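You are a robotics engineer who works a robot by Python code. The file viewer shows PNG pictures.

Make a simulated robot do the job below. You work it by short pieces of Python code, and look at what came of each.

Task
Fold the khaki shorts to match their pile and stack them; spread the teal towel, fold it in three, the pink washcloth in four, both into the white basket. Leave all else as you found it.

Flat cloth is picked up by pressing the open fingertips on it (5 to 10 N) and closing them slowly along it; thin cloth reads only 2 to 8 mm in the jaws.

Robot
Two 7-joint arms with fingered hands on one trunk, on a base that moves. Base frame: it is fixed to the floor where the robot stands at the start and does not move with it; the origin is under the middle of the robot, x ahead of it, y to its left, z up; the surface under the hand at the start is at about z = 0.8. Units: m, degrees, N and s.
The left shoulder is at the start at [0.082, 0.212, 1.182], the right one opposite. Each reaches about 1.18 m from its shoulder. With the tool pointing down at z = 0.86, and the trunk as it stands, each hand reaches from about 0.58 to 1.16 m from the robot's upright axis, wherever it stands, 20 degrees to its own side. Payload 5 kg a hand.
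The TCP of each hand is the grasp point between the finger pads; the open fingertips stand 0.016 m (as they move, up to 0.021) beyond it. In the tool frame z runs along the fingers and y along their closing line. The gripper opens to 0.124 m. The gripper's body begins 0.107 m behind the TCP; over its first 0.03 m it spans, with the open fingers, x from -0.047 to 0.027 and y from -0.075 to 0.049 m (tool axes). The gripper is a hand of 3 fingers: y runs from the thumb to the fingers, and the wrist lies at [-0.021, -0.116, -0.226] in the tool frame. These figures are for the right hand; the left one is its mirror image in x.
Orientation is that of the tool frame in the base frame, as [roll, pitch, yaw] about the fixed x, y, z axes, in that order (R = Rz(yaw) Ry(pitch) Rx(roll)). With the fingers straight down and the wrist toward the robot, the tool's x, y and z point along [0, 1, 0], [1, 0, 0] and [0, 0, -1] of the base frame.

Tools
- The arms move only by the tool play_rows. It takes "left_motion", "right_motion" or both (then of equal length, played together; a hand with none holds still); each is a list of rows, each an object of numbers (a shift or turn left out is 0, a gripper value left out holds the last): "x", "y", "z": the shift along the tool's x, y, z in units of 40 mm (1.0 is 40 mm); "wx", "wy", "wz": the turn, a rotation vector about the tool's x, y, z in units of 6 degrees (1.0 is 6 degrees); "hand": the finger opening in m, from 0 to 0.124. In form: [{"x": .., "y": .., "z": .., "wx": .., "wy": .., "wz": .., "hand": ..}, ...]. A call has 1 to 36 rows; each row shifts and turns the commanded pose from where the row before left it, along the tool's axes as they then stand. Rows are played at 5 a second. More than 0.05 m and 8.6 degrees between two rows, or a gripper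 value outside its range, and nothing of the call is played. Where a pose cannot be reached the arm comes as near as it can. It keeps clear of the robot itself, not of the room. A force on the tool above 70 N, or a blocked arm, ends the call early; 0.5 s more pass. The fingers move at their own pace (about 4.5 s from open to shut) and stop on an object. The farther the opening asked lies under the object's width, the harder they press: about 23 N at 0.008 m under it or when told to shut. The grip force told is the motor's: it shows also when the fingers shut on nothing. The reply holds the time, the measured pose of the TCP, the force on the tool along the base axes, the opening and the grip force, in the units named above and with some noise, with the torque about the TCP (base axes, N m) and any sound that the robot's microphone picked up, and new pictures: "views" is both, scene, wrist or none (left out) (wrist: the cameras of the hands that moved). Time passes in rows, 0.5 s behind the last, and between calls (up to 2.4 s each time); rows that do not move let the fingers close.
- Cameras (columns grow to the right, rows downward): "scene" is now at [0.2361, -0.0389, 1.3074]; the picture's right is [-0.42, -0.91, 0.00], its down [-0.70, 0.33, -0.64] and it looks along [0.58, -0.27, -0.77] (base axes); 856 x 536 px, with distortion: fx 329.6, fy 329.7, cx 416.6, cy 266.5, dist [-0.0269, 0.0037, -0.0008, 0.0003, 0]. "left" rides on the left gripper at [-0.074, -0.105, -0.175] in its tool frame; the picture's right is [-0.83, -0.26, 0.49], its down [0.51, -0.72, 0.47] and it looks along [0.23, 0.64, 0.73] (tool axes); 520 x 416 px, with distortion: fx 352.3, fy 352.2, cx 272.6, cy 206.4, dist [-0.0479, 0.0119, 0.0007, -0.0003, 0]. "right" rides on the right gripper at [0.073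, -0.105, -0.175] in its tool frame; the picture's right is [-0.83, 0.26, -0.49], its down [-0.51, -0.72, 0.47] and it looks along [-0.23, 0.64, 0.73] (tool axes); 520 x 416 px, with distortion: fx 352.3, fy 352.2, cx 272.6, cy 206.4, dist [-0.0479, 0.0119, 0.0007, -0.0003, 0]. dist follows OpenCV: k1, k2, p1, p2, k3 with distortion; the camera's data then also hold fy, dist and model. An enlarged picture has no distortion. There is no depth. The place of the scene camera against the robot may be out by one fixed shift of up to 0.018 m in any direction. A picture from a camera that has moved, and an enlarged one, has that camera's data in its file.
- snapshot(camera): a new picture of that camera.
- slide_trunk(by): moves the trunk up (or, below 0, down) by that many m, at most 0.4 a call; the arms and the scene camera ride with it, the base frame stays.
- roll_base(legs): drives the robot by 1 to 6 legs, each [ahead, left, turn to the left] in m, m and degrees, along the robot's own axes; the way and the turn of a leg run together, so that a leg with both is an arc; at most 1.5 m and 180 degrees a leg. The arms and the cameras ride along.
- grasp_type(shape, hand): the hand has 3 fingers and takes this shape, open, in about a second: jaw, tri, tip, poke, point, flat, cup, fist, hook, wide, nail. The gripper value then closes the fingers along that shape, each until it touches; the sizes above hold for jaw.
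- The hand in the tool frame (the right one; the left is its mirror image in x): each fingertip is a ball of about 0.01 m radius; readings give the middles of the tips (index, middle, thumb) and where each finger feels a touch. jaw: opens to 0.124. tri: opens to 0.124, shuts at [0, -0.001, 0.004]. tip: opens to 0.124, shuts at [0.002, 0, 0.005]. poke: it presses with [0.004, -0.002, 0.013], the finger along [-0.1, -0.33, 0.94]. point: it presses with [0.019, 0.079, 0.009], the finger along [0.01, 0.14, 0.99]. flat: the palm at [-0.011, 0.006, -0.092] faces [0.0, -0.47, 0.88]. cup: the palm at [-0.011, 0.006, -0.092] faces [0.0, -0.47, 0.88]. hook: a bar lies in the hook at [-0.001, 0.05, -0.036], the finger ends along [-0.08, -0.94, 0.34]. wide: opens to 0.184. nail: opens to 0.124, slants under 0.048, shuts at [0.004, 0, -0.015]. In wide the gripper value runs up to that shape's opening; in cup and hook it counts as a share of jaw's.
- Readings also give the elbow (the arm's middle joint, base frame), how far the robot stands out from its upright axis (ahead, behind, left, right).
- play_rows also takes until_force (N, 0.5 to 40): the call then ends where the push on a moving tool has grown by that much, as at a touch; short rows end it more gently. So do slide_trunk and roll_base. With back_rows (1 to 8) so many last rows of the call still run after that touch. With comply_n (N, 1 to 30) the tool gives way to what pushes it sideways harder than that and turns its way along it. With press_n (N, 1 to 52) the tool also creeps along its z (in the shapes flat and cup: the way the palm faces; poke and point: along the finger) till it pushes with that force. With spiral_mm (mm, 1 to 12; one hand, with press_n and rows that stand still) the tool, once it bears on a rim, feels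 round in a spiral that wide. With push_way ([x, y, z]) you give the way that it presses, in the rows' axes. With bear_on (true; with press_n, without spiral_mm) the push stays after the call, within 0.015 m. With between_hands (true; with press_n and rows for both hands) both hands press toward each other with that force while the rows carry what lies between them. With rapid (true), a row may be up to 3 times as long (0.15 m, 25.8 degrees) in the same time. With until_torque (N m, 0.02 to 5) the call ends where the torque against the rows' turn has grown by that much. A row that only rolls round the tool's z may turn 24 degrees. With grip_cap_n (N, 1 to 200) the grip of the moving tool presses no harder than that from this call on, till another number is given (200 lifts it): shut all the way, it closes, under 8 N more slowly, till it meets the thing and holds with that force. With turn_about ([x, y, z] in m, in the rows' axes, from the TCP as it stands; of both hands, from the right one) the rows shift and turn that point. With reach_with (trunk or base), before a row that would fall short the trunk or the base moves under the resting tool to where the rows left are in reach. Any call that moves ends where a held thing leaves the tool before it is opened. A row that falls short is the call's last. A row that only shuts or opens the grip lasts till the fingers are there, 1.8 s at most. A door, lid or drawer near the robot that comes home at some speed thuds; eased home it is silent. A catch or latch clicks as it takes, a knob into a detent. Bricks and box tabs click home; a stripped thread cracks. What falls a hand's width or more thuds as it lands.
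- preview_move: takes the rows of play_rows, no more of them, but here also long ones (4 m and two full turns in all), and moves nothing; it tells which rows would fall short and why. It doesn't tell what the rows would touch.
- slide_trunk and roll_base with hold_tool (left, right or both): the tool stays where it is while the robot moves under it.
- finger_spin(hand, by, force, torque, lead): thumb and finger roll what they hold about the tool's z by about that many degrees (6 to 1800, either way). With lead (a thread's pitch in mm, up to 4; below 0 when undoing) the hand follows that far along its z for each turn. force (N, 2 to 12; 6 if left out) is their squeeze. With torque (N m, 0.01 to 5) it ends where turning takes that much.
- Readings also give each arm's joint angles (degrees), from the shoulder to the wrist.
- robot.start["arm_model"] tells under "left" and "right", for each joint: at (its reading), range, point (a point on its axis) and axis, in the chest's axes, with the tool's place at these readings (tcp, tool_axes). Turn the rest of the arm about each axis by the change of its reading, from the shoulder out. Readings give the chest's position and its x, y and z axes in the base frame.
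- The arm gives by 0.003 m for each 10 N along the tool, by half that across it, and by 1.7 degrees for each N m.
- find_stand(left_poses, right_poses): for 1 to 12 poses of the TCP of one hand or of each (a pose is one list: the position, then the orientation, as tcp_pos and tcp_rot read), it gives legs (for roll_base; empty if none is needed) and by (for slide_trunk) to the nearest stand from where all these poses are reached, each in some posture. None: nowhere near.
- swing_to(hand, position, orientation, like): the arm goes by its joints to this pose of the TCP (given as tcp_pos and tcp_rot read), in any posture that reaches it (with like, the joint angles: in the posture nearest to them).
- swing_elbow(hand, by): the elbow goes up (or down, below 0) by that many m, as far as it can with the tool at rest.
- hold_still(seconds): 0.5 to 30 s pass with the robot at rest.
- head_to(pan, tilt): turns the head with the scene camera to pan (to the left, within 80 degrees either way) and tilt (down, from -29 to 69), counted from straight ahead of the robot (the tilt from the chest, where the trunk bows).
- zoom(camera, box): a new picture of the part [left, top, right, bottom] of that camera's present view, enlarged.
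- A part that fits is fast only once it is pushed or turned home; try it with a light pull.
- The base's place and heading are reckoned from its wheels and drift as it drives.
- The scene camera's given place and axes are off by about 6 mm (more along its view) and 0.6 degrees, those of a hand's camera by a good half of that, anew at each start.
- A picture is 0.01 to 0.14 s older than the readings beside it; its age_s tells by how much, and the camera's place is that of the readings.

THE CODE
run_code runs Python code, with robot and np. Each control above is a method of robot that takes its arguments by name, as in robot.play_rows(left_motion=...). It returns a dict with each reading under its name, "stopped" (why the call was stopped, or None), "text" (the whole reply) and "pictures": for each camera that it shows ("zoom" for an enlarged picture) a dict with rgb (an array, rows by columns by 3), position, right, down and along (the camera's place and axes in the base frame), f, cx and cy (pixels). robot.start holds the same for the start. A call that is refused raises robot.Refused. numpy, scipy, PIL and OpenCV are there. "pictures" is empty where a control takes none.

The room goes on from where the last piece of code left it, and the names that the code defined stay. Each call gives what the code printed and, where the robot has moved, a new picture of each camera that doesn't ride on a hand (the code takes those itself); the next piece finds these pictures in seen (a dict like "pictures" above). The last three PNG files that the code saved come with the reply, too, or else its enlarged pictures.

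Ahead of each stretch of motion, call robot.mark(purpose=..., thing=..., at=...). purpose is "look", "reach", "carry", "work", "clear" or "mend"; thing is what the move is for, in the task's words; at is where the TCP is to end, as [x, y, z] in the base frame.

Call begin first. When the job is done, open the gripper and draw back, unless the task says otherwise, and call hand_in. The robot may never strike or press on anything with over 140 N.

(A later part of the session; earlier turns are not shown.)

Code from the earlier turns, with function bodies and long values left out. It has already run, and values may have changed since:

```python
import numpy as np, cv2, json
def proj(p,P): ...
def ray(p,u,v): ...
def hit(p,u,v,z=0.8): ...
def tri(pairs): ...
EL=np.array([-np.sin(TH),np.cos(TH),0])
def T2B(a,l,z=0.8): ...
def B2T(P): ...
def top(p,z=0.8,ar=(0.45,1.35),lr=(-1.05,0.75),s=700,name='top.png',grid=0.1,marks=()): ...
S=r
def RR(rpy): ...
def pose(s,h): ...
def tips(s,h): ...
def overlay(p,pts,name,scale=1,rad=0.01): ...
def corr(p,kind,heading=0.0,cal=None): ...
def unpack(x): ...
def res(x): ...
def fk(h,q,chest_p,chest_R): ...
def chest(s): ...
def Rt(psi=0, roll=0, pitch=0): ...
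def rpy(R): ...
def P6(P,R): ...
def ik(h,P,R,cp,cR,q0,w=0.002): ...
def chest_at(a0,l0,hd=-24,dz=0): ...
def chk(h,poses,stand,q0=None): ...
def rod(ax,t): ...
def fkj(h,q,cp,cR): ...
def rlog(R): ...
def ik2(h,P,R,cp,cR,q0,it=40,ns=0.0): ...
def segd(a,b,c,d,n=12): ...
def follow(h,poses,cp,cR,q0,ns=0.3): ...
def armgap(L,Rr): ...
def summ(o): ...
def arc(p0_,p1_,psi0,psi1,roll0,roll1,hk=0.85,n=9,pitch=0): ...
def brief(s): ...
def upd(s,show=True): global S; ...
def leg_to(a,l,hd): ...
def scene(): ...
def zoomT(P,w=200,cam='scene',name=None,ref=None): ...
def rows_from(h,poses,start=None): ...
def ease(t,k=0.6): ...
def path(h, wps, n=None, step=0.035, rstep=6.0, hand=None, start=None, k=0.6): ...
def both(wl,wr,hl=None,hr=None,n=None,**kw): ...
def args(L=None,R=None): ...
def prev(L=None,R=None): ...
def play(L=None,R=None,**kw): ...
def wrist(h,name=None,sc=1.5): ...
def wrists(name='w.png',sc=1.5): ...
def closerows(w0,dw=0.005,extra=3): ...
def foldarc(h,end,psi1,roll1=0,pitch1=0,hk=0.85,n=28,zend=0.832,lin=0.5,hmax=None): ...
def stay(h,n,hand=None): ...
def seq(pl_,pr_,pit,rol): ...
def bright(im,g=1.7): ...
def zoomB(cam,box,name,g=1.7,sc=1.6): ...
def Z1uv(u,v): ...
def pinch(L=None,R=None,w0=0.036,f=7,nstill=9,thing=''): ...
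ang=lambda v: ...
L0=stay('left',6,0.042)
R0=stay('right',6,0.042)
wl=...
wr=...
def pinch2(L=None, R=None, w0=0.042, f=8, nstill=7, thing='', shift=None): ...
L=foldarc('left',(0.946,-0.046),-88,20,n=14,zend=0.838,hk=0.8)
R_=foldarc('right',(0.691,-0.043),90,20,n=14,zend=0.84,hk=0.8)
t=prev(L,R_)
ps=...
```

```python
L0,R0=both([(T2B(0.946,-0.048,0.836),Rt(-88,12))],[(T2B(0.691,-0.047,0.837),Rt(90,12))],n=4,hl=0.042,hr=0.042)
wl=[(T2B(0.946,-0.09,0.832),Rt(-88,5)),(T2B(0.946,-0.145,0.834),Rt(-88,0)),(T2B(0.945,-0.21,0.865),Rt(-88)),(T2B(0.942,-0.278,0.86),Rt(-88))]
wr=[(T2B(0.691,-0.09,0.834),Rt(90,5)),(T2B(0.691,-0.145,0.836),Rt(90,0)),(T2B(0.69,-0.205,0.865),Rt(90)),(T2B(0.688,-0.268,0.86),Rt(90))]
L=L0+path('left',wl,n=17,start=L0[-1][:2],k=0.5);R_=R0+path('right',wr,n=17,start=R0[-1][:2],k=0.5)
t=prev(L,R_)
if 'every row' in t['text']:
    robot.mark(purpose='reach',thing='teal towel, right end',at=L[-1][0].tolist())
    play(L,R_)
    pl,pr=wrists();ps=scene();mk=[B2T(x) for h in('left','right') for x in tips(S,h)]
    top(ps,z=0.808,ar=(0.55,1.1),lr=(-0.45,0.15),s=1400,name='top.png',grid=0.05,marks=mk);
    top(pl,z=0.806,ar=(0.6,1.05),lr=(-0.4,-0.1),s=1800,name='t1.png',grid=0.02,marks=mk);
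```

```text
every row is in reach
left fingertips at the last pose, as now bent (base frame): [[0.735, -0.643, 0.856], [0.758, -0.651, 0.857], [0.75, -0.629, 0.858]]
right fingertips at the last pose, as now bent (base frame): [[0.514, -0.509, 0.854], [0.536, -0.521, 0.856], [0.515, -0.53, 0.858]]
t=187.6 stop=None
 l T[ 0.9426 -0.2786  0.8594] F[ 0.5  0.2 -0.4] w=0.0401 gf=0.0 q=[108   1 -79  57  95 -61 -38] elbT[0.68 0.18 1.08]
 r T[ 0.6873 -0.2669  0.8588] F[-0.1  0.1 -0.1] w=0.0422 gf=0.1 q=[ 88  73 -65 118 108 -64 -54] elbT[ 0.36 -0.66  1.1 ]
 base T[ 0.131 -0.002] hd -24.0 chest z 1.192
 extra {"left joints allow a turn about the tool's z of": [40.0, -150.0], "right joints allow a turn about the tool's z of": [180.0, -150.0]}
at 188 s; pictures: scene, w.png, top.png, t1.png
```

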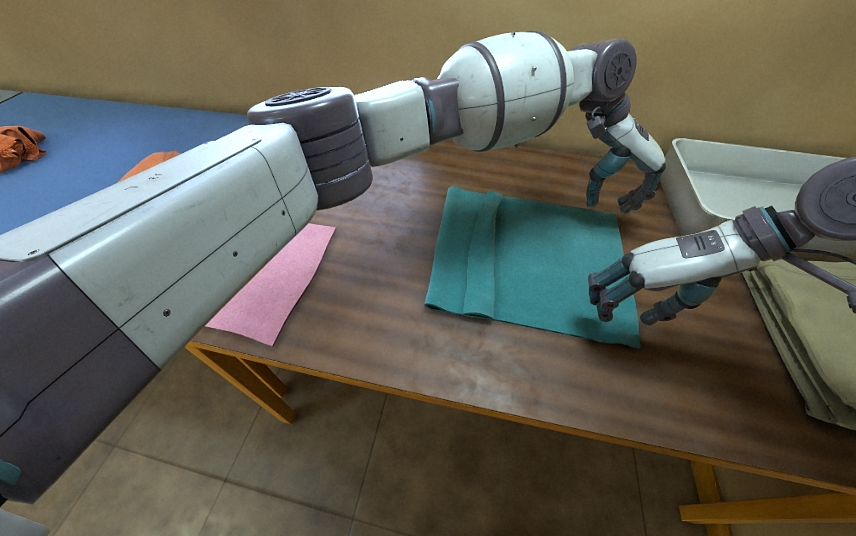

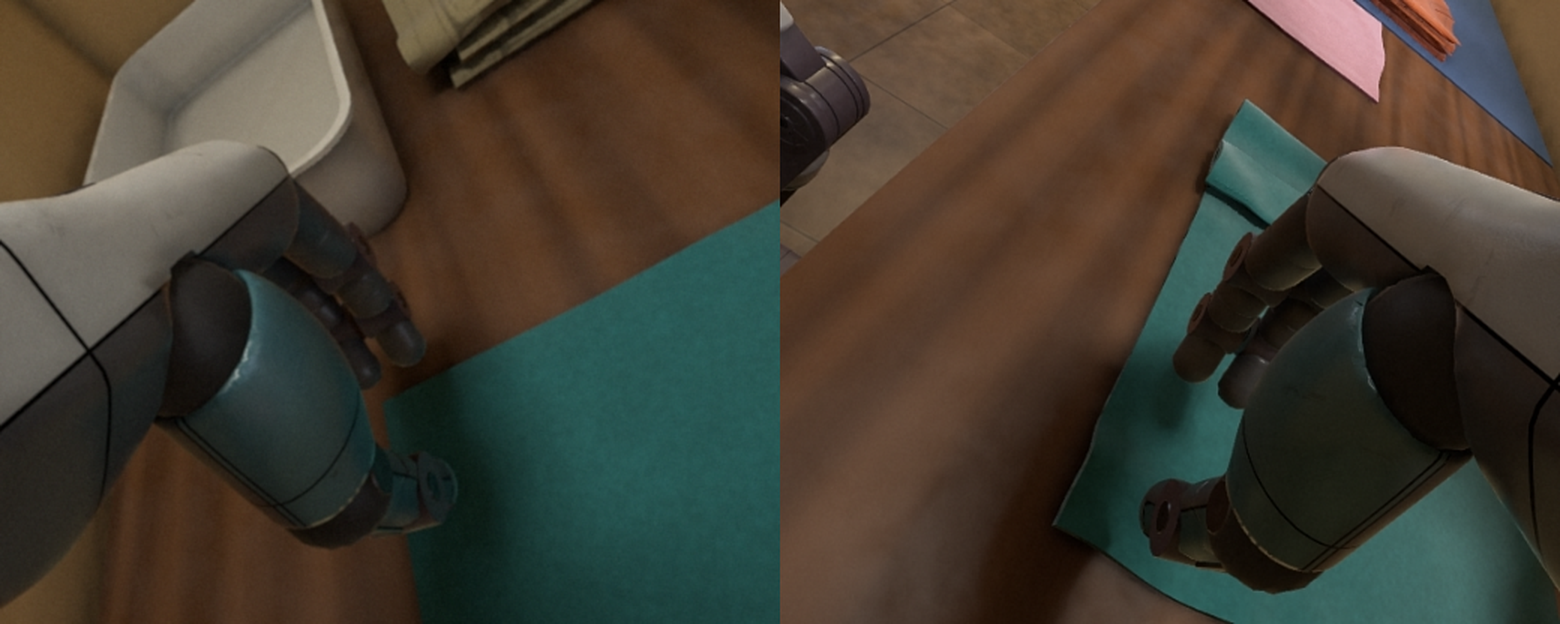

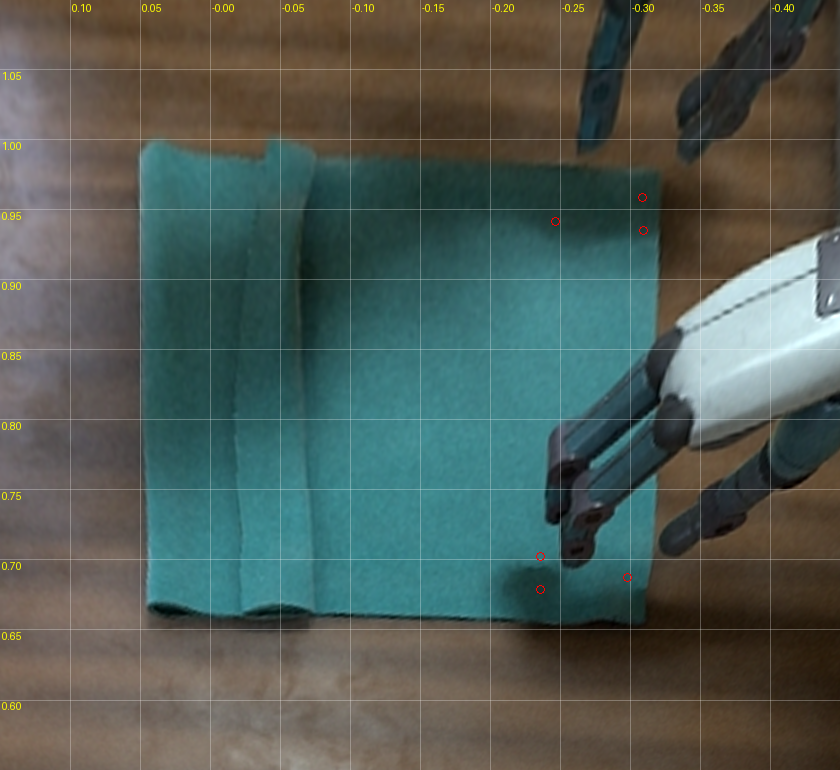

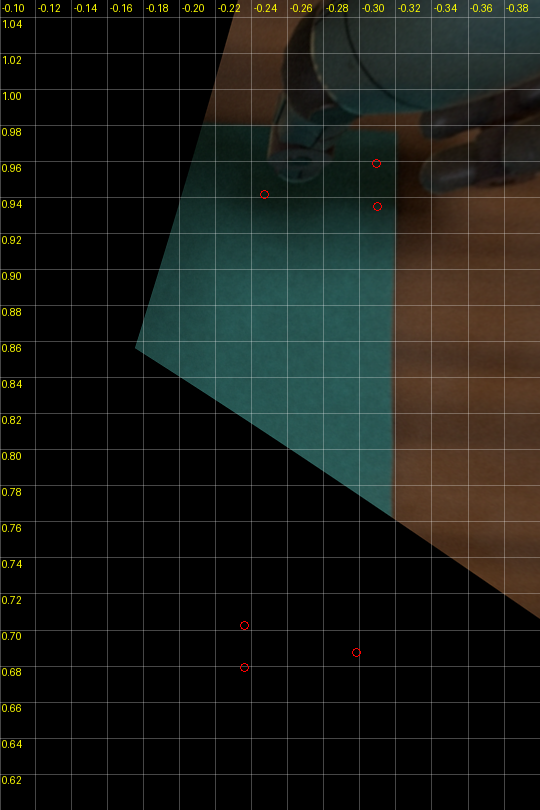

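```python
L,R_=both([(T2B(0.944,-0.15,0.885),Rt(-88,-3)),(T2B(0.946,-0.01,0.88),Rt(-88,-6)),(T2B(0.946,0.032,0.852),Rt(-88,-6))],
          [(T2B(0.692,-0.14,0.885),Rt(90,-3)),(T2B(0.696,-0.012,0.88),Rt(90,-6)),(T2B(0.696,0.029,0.852),Rt(90,-6))],n=14,hl=0.042,hr=0.042)
t=prev(L,R_)
robot.mark(purpose='reach',thing='teal towel, folded left edge',at=L[-1][0].tolist())
play(L,R_)
pl,pr=wrists();mk=[B2T(x) for h in('left','right') for x in tips(S,h)]
top(pl,z=0.812,ar=(0.6,1.05),lr=(-0.15,0.15),s=1800,name='t1.png',grid=0.02,marks=mk)
top(pr,z=0.812,ar=(0.6,1.05),lr=(-0.15,0.15),s=1800,name='t2.png',grid=0.02,marks=mk);print(np.round(mk,4))
```

```text
every row is in reach
left fingertips at the last pose, as now bent (base frame): [[0.857, -0.381, 0.851], [0.879, -0.39, 0.851], [0.888, -0.325, 0.845]]
right fingertips at the last pose, as now bent (base frame): [[0.651, -0.225, 0.842], [0.672, -0.235, 0.842], [0.633, -0.286, 0.851]]
t=190.9 stop=None
 l T[0.9445 0.0336 0.853 ] F[ 0.3  0.3 -0.3] w=0.0401 gf=0.1 q=[102  33 -72  78 105 -65 -53] elbT[0.61 0.44 1.05]
 r T[0.6951 0.0289 0.8505] F[-0.   0.1 -0.1] w=0.0422 gf=0.0 q=[ 97  38 -75 118  81 -69 -14] elbT[ 0.58 -0.48  1.03]
 base T[ 0.131 -0.002] hd -24.0 chest z 1.192
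 extra {"left joints allow a turn about the tool's z of": [120.0, -210.0], "right joints allow a turn about the tool's z of": [160.0, -180.0]}
[[ 0.9375  0.0022  0.8511]
 [ 0.9614  0.0029  0.8509]
 [ 0.9434  0.0647  0.846 ]
 [ 0.6868  0.0594  0.8426]
 [ 0.71    0.0594  0.8425]
 [ 0.6953 -0.0027  0.8503]]
at 191 s; pictures: scene, w.png, t1.png, t2.png
```

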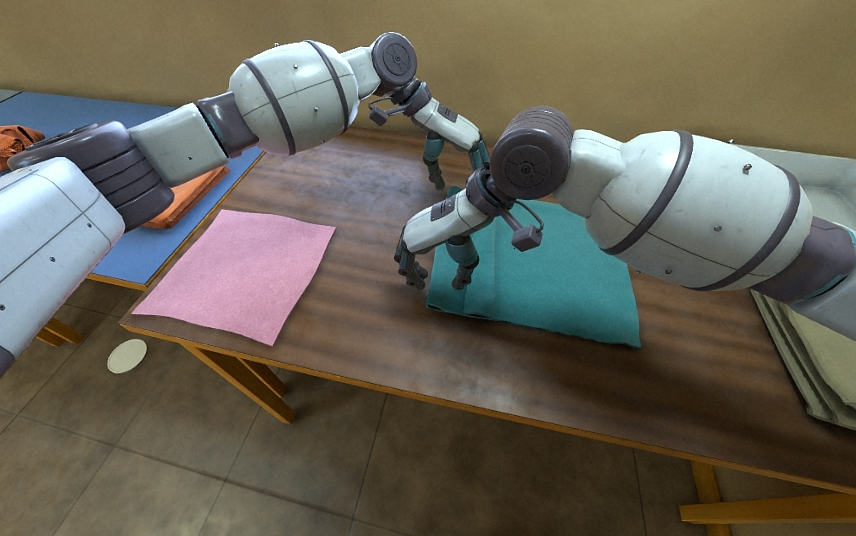

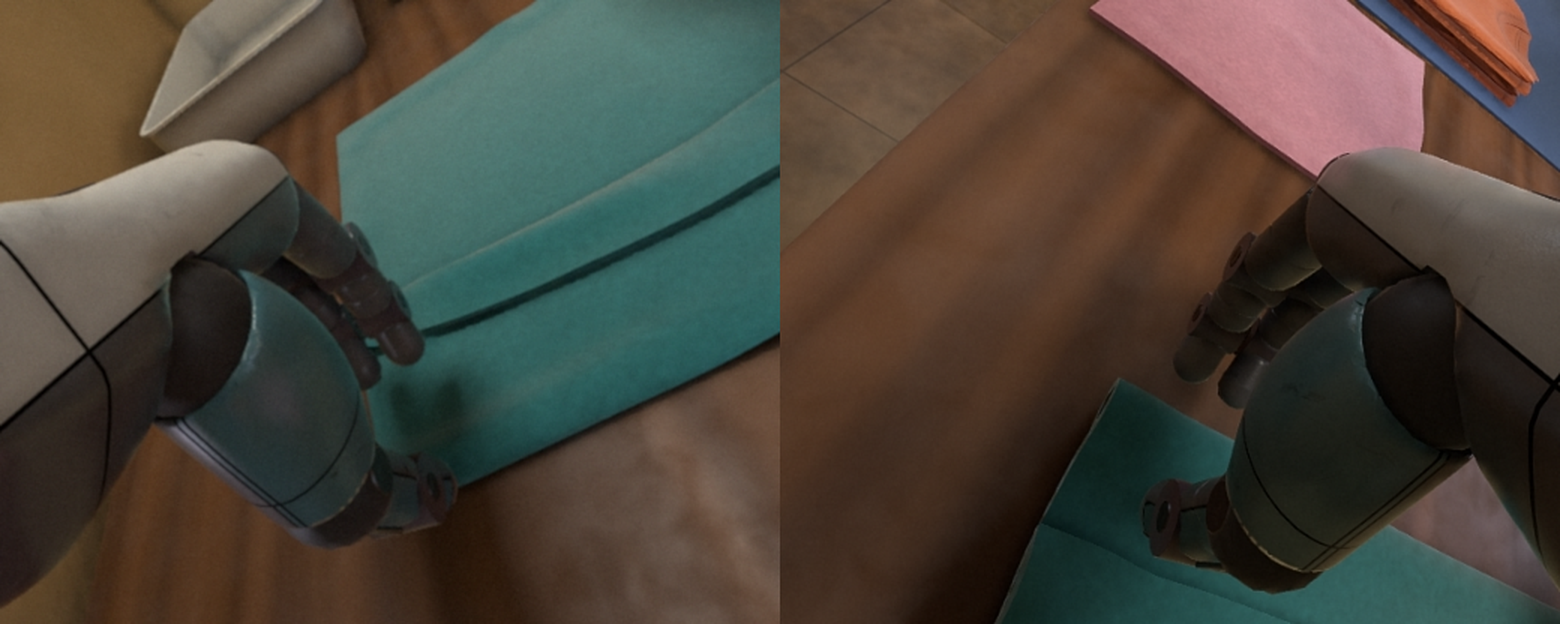

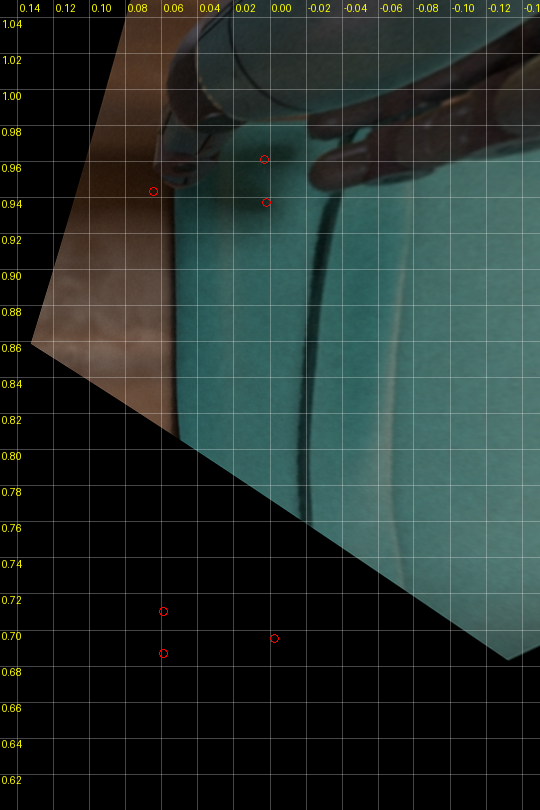

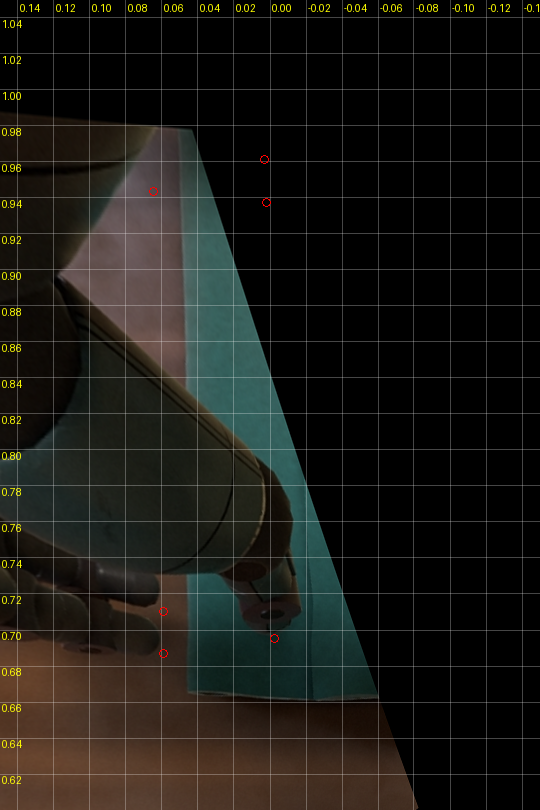

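```python
L,R_=both([(T2B(0.9445,0.034,0.832),Rt(-88,-6.5))],[(T2B(0.695,0.029,0.833),Rt(90,-5))],n=2)
ok=pinch2(L,R_,nstill=6,thing='teal towel, pinch the folded edge',shift=dict(left=-0.012*EL,right=-0.012*EL))
pl,pr=wrists();z=zoomT(T2B(0.70,0.01,0.82),w=150,name='z1.png')
```

```text
t=193.0 stop=None
 l T[0.9449 0.0318 0.8191] F[0.9 0.9 7.7] w=0.0427 gf=0.0 q=[ 99  32 -72  76 104 -64 -55] elbT[0.61 0.43 1.03]
 r T[0.6944 0.0282 0.821 ] F[0.5 1.4 8.2] w=0.0408 gf=0.1 q=[ 94  39 -75 118  79 -66 -16] elbT[ 0.57 -0.48  1.01]
 base T[ 0.131 -0.002] hd -24.0 chest z 1.192
 extra {'left_mean force': [1.01, 0.64, 5.43], 'left_touch': [None, None, [-0.0046, -0.0362, 0.0164]], 'right_mean force': [0.54, 0.56, 4.85], 'right_touch': [[0.0128, 0.0316, 0.0164], None, None], "left joints allow a turn about the tool's z of": [120.0, -210.0], "right joints allow a turn about the tool's z of": [100.0, -180.0]}
t=195.5 stop=None
 l T[0.9437 0.0193 0.818 ] F[-0.5  1.9  8.9] w=0.0108 gf=23.2 q=[ 98  31 -71  76 104 -63 -54] elbT[0.61 0.43 1.03]
 r T[0.6944 0.0167 0.8193] F[0.4 2.9 8.7] w=0.0139 gf=22.8 q=[ 94  40 -75 118  79 -66 -18] elbT[ 0.56 -0.49  1.01]
 base T[ 0.131 -0.002] hd -24.0 chest z 1.192
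 extra {'left_mean force': [0.53, 2.23, 8.71], 'right_mean force': [1.51, 2.39, 7.91], 'right_touch': [[0.015, 0.0157, 0.0156], None, None], "left joints allow a turn about the tool's z of": [120.0, -210.0], "right joints allow a turn about the tool's z of": [100.0, -170.0]}
at 195 s; pictures: scene, w.png, z1.png
```

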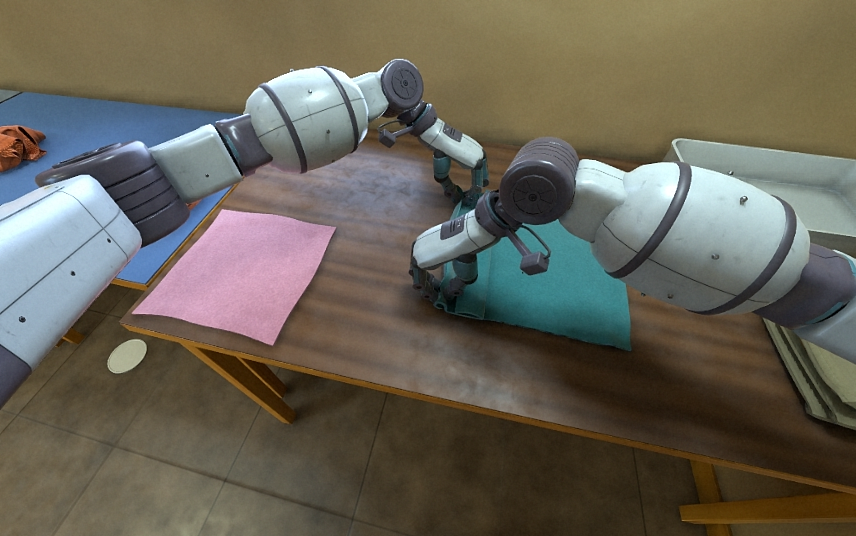

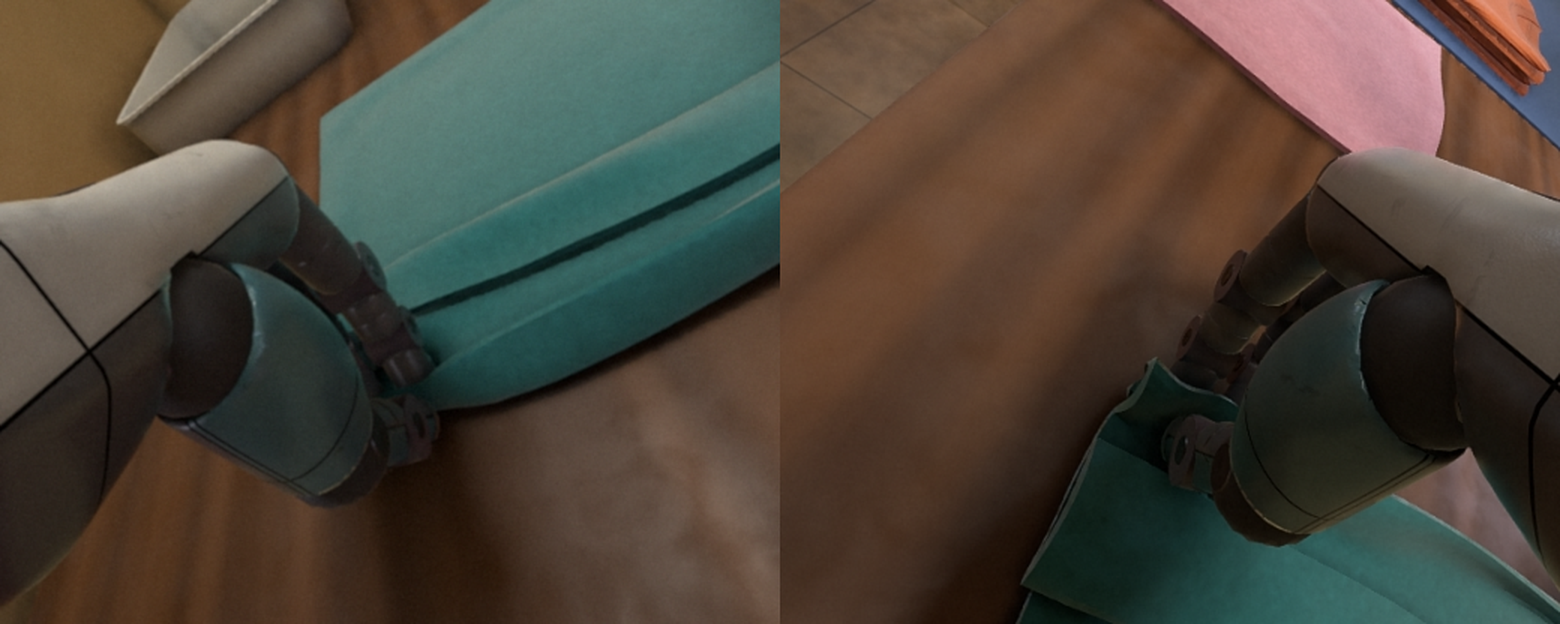

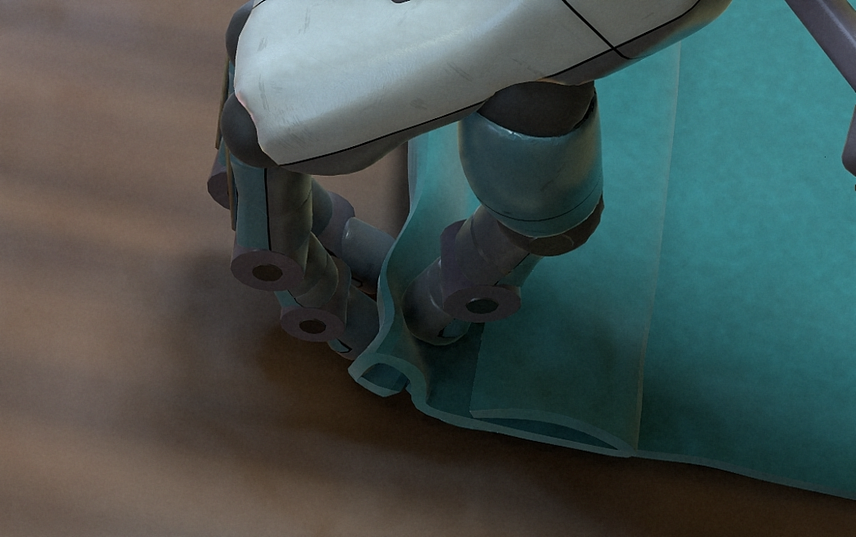

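```python
L,R_=both([(T2B(0.9437,-0.035,0.885),Rt(-88,-2)),(T2B(0.9437,-0.095,0.945),Rt(-88,4)),(T2B(0.9437,-0.135,0.962),Rt(-88,8))],
          [(T2B(0.6944,-0.037,0.886),Rt(90,-2)),(T2B(0.6944,-0.093,0.946),Rt(90,4)),(T2B(0.6944,-0.13,0.963),Rt(90,8))],n=10,k=0.7)
t=prev(L,R_)
robot.mark(purpose='work',thing='teal towel, second fold',at=T2B(0.944,-0.26,0.84).tolist())
play(L,R_)
pl,pr=wrists();z=zoomT(T2B(0.72,-0.15,0.87),w=240,name='z1.png');ps=scene()
top(ps,z=0.806,ar=(0.55,1.1),lr=(-0.45,0.15),s=1200,name='top.png',grid=0.05);
```

```text
every row is in reach
left fingertips at the last pose, as now bent (base frame): [[0.794, -0.517, 0.951], [0.818, -0.525, 0.951], [0.808, -0.501, 0.957]]
right fingertips at the last pose, as now bent (base frame): [[0.58, -0.384, 0.957], [0.603, -0.395, 0.957], [0.578, -0.409, 0.958]]
t=198.0 stop=None
 l T[ 0.9439 -0.1357  0.9568] F[-0.   0.1 -0.3] w=0.0084 gf=22.8 q=[115  13 -77  70  96 -74 -34] elbT[0.68 0.28 1.14]
 r T[ 0.6958 -0.132   0.9588] F[-0.   0.3 -0.7] w=0.0091 gf=22.9 q=[ 94  61 -59 122 108 -65 -37] elbT[ 0.45 -0.62  1.08]
 base T[ 0.131 -0.002] hd -24.0 chest z 1.192
 extra {"left joints allow a turn about the tool's z of": [70.0, -200.0], "right joints allow a turn about the tool's z of": [170.0, -160.0]}
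at 200 s; pictures: scene, w.png, z1.png, top.png
```

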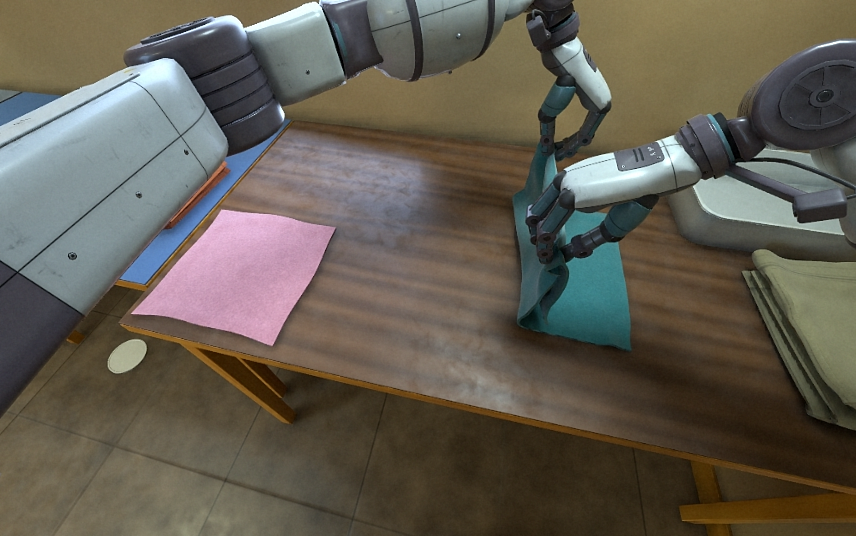

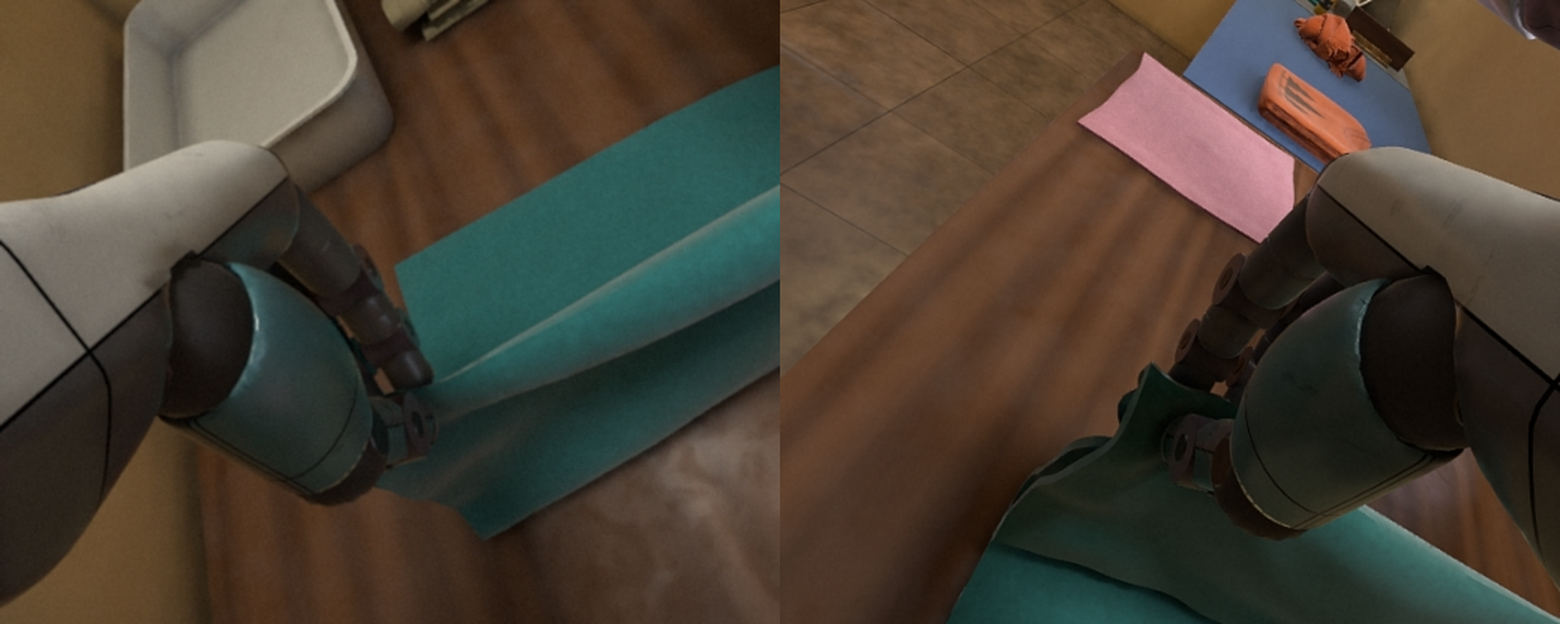

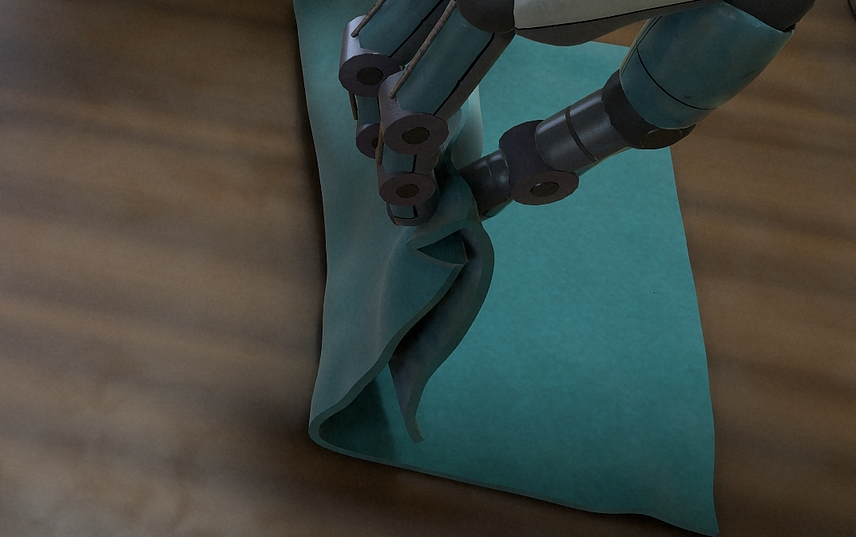

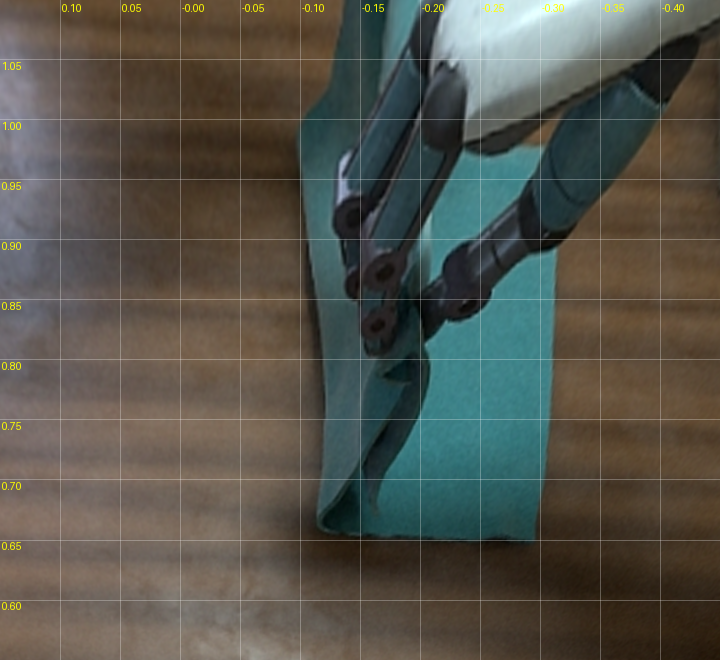

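```python
L,R_=both([(T2B(0.943,-0.134,0.944),Rt(-88,9)),(T2B(0.942,-0.175,0.905),Rt(-88,13)),(T2B(0.941,-0.228,0.862),Rt(-88,19)),(T2B(0.940,-0.266,0.842),Rt(-88,22))],
          [(T2B(0.695,-0.128,0.946),Rt(90,9)),(T2B(0.693,-0.166,0.907),Rt(90,13)),(T2B(0.691,-0.215,0.864),Rt(90,19)),(T2B(0.690,-0.251,0.845),Rt(90,22))],n=11,k=0.5)
t=prev(L,R_)
play(L,R_)
pl,pr=wrists();z=zoomT(T2B(0.72,-0.2,0.83),w=240,name='z1.png');ps=scene()
top(ps,z=0.812,ar=(0.55,1.1),lr=(-0.45,0.15),s=1200,name='top.png',grid=0.05);
```

```text
every row is in reach
left fingertips at the last pose, as now bent (base frame): [[0.739, -0.633, 0.833], [0.762, -0.638, 0.836], [0.752, -0.619, 0.844]]
right fingertips at the last pose, as now bent (base frame): [[0.526, -0.491, 0.846], [0.548, -0.502, 0.845], [0.524, -0.514, 0.841]]
t=202.6 stop=None
 l T[ 0.9402 -0.2665  0.8424] F[-0.7  0.3 -0.5] w=0.0074 gf=23.0 q=[113 -10 -87  45  90 -74 -35] elbT[0.67 0.1  1.12]
 r T[ 0.689  -0.2503  0.845 ] F[ 0.6  0.6 -0.1] w=0.0091 gf=22.5 q=[ 73  74 -56 112 131 -56 -77] elbT[ 0.33 -0.67  1.08]
 base T[ 0.131 -0.002] hd -24.0 chest z 1.192
 extra {"left joints allow a turn about the tool's z of": [20.0, -120.0], "right joints allow a turn about the tool's z of": [40.0, -140.0]}
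at 203 s; pictures: scene, w.png, z1.png, top.png
```

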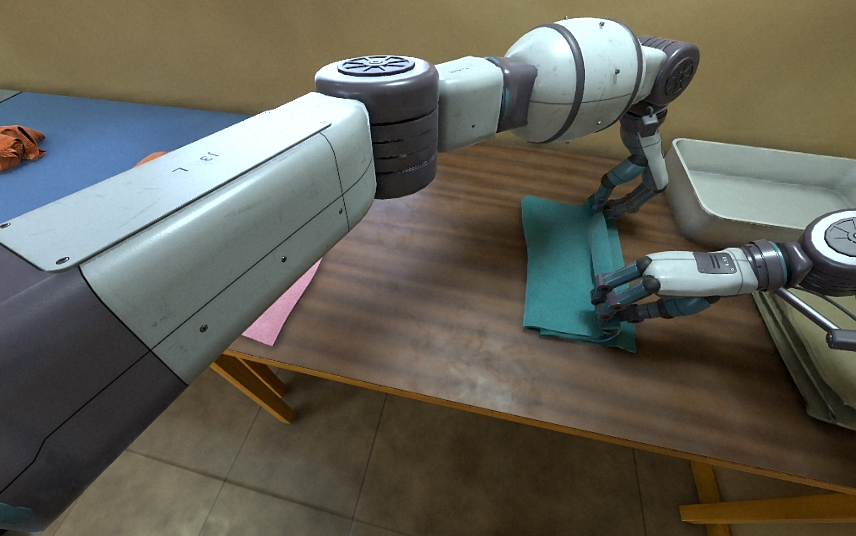

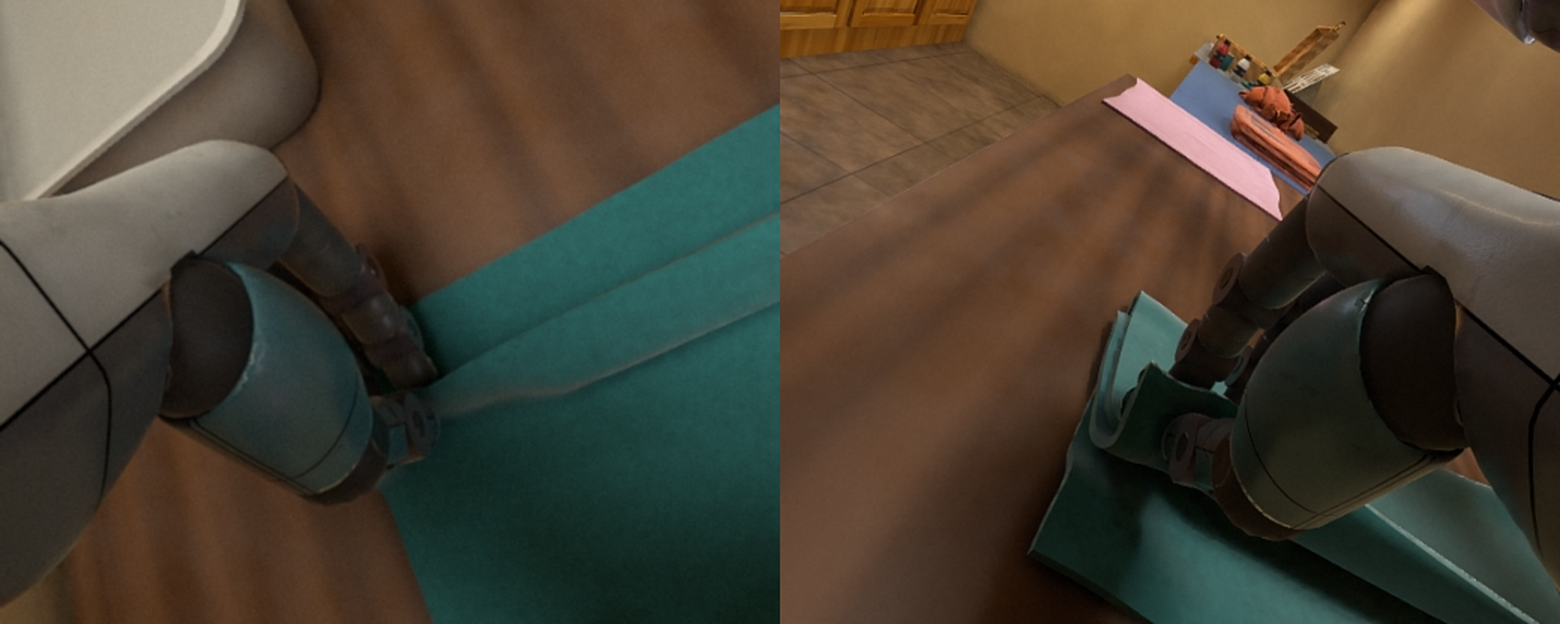

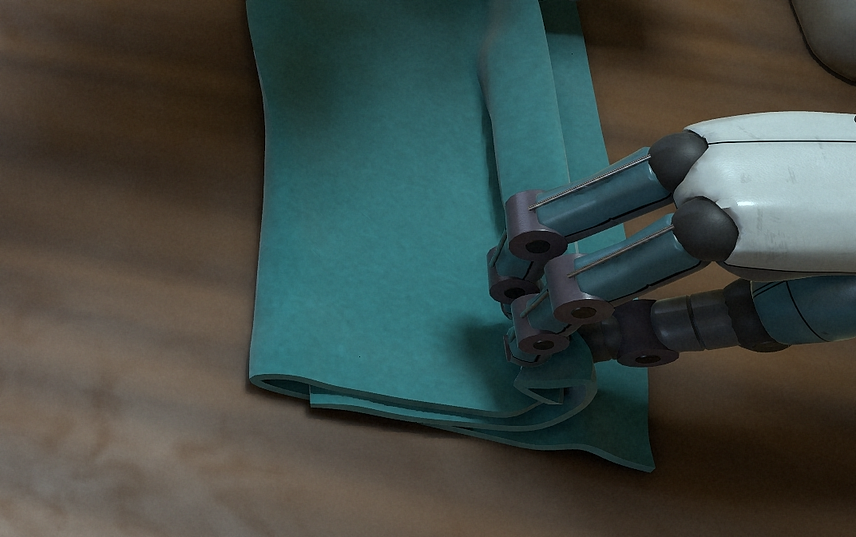

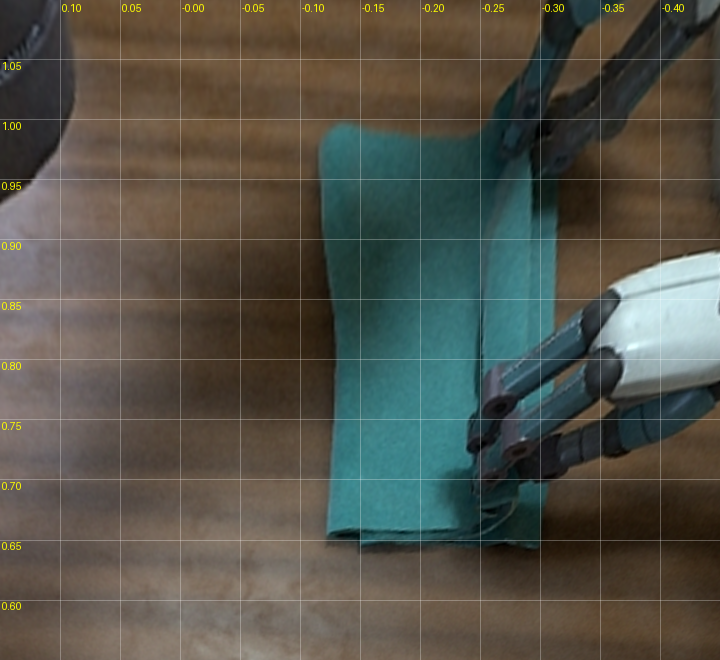

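```python
L0,R0=both([(T2B(0.940,-0.27,0.838),Rt(-88,10))],[(T2B(0.690,-0.255,0.841),Rt(90,10))],n=5,hl=0.036,hr=0.036)
wl=[(T2B(0.94,-0.30,0.833),Rt(-88,3)),(T2B(0.94,-0.338,0.834),Rt(-88,0)),(T2B(0.935,-0.335,0.89),Rt(-85)),(T2B(0.90,-0.12,0.98),Rt(-55)),(T2B(0.84,0.13,1.0),Rt(-25))]
wr=[(T2B(0.69,-0.287,0.836),Rt(90,3)),(T2B(0.69,-0.327,0.837),Rt(90,0)),(T2B(0.69,-0.335,0.89),Rt(87)),(T2B(0.74,-0.30,0.98),Rt(55)),(T2B(0.80,-0.26,1.0),Rt(25))]
L1=path('left',wl[:2],n=6,start=L0[-1][:2],k=0.2);R1=path('right',wr[:2],n=6,start=R0[-1][:2],k=0.2)
L=L0+L1+path('left',wl[2:],n=20,start=L1[-1][:2],k=0.6);R_=R0+R1+path('right',wr[2:],n=20,start=R1[-1][:2],k=0.6)
t=prev(L,R_)
if 'every row' in t['text']:
    robot.mark(purpose='clear',thing='teal towel',at=L[-1][0].tolist())
    play(L,R_)
    pl,pr=wrists();z=zoomT(T2B(0.78,-0.22,0.82),w=260,name='z1.png');ps=scene()
    top(ps,z=0.812,ar=(0.5,1.1),lr=(-0.45,0.6),s=1100,name='top.png',grid=0.05);
```

```text
every row is in reach
left fingertips at the last pose, as now bent (base frame): [[0.821, -0.239, 0.997], [0.837, -0.22, 0.998], [0.813, -0.218, 1.0]]
right fingertips at the last pose, as now bent (base frame): [[0.641, -0.555, 0.995], [0.639, -0.58, 0.994], [0.619, -0.563, 0.999]]
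t=209.4 stop=None
 l T[0.8389 0.1296 1.0003] F[ 0.4  0.4 -0.3] w=0.0382 gf=0.0 q=[121  54 -84 118  68 -67  43] elbT[0.52 0.58 1.18]
 r T[ 0.8006 -0.2608  1.    ] F[-0.   0.3 -0.1] w=0.0372 gf=0.1 q=[ 97  68 -55 122  72 -71  28] elbT[ 0.41 -0.64  1.11]
 base T[ 0.131 -0.002] hd -24.0 chest z 1.192
 extra {"left joints allow a turn about the tool's z of": [200.0, -130.0], "right joints allow a turn about the tool's z of": [140.0, -200.0]}
at 209 s; pictures: scene, w.png, z1.png, top.png
```

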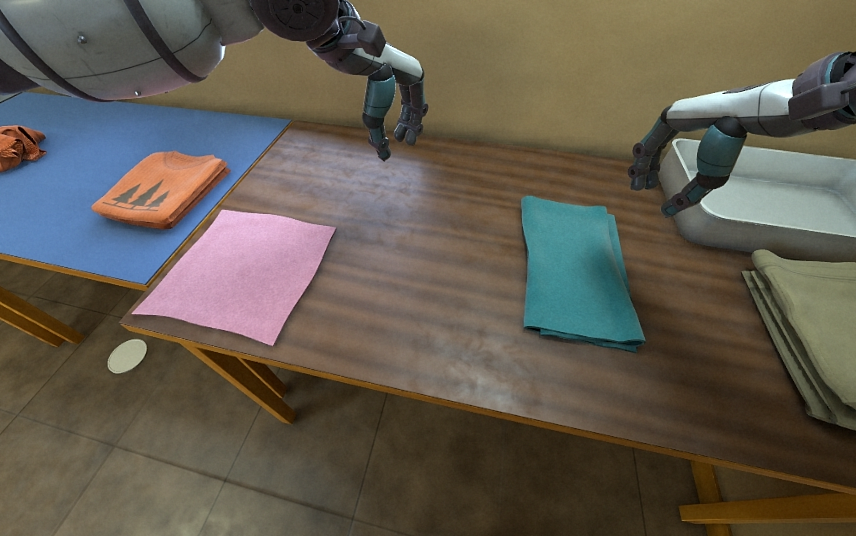

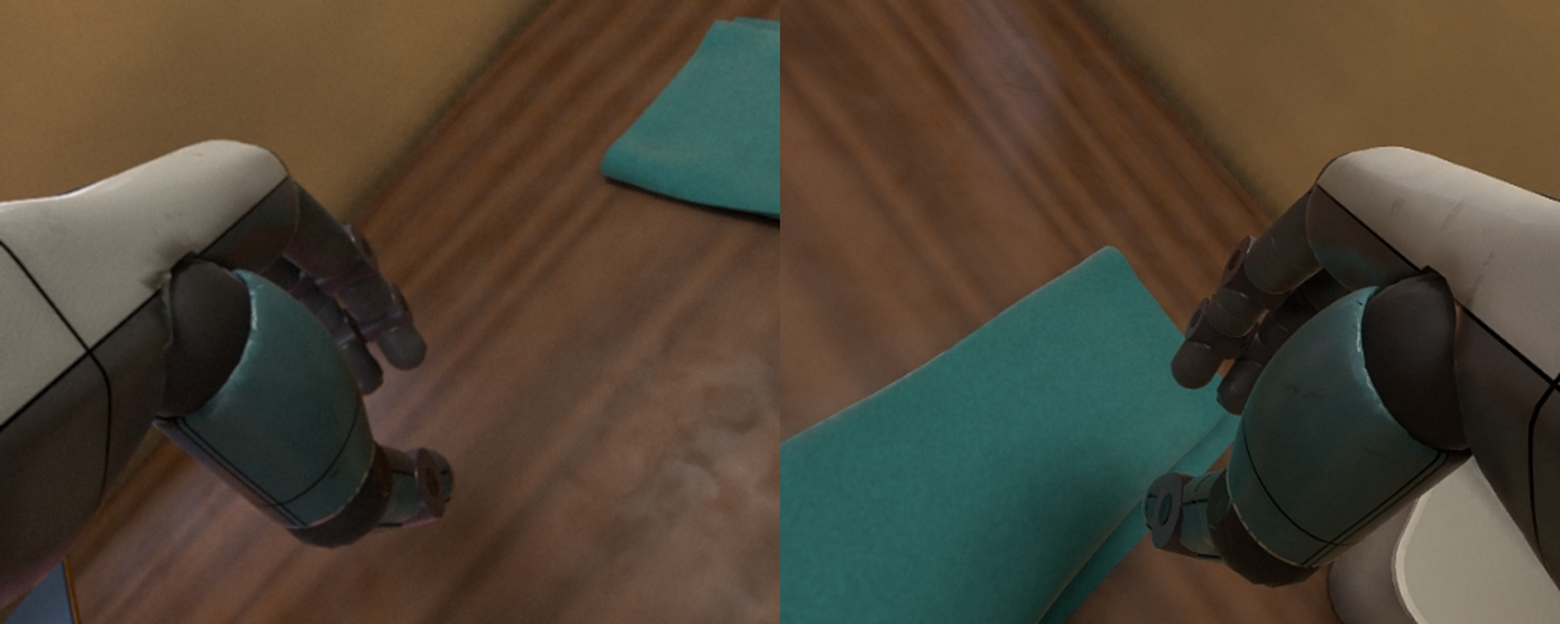

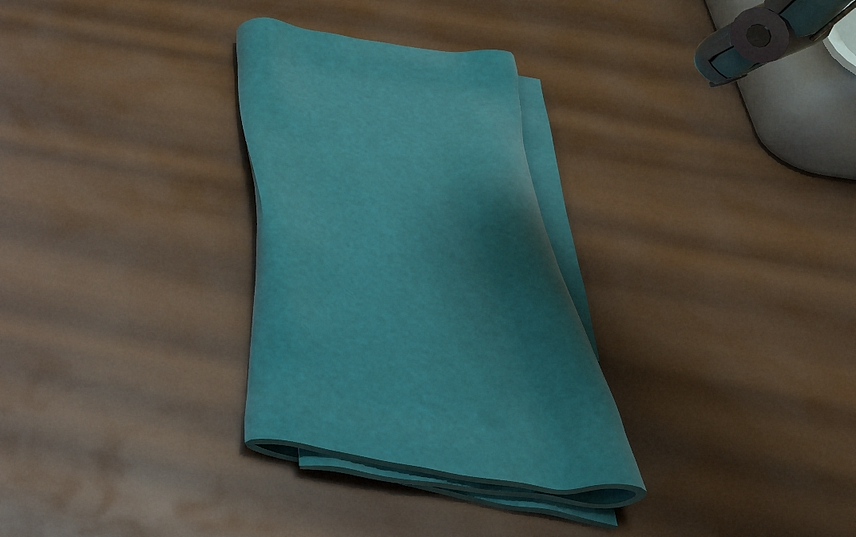

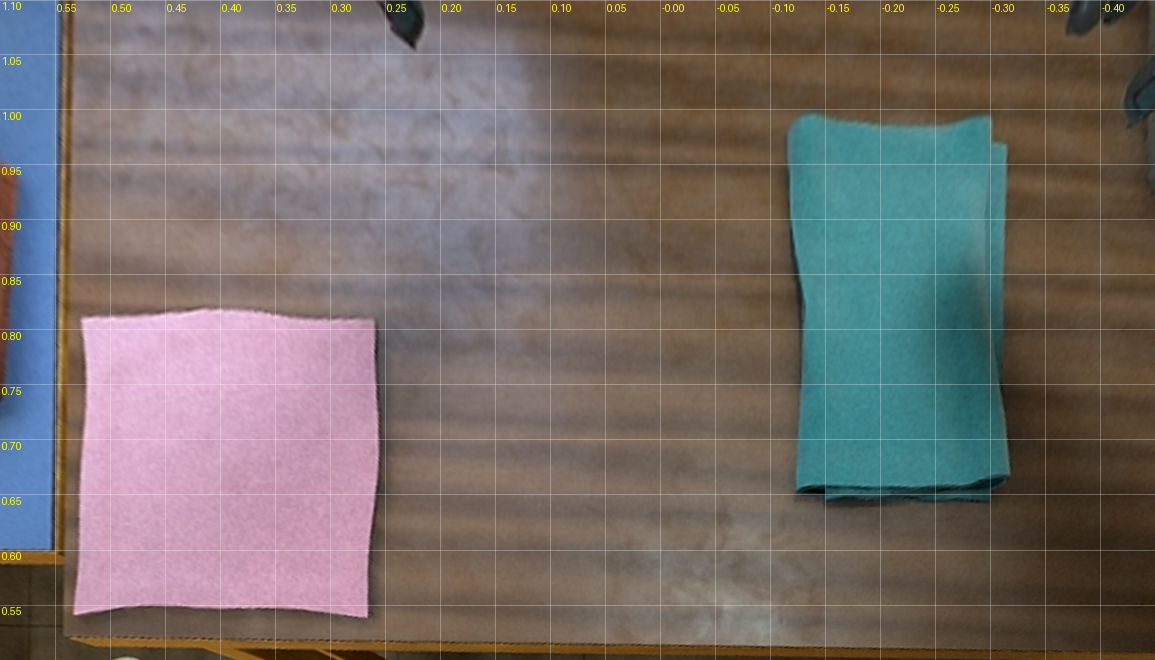

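```python
cp,cR=chest(S)
Lp=[(T2B(0.68,0.495,0.86),Rt(-7)),(T2B(0.68,0.495,0.82),Rt(-7)),(T2B(0.70,0.47,0.98),Rt(-7)),(T2B(0.87,0.17,0.97),Rt(-7)),(T2B(0.73,0.17,0.83),Rt(-7))]
Rp=[(T2B(0.68,0.287,0.86),Rt(7)),(T2B(0.68,0.287,0.82),Rt(7)),(T2B(0.70,0.262,0.98),Rt(7)),(T2B(0.87,-0.038,0.97),Rt(7)),(T2B(0.73,-0.038,0.83),Rt(7))]
Lo=follow('left',Lp,cp,cR,np.array(S['left_joint angles']));Ro=follow('right',Rp,cp,cR,np.array(S['right_joint angles']))
for l,r_ in zip(Lo,Ro): print('  ',l['q'].round(0),B2T(l['pts'][3]).round(2),'|',r_['q'].round(0),B2T(r_['pts'][3]).round(2),round(l['e'],3),round(r_['e'],3))
t=prev(Lp,Rp)
```

```text
[ 85. 100. -71. 125.  66. -39.  31.] [0.18 0.69 1.22] | [118.  -1. -99. 109.  48. -92. 105.] [ 0.69 -0.17  1.15] 0.0 0.0
   [ 79.  98. -71. 123.  60. -35.  35.] [0.19 0.69 1.21] | [ 112.   -1. -100.  108.   43.  -92.  104.] [ 0.68 -0.17  1.1 ] 0.0 0.0
   [ 85.  99. -54. 126.  78. -53.  28.] [0.18 0.69 1.22] | [130.   3. -94. 111.  61. -91. 102.] [ 0.69 -0.2   1.25] 0.0 0.0
   [101.  51. -64. 116.  54. -82.  52.] [0.52 0.56 1.09] | [119.  39. -86. 114.  55. -79.  70.] [ 0.61 -0.49  1.17] 0.0 0.0
   [ 87.  60. -71. 134.  37. -77.  66.] [0.44 0.61 1.04] | [104.  43. -90. 131.  36. -84.  83.] [ 0.57 -0.51  1.07] 0.0 0.0
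every row is in reach
left fingertips at the last pose, as now bent (base frame): [[0.757, -0.163, 0.826], [0.768, -0.143, 0.826], [0.712, -0.127, 0.828]]
right fingertips at the last pose, as now bent (base frame): [[0.68, -0.332, 0.824], [0.673, -0.355, 0.824], [0.623, -0.323, 0.827]]
at 209 s; pictures: scene
```

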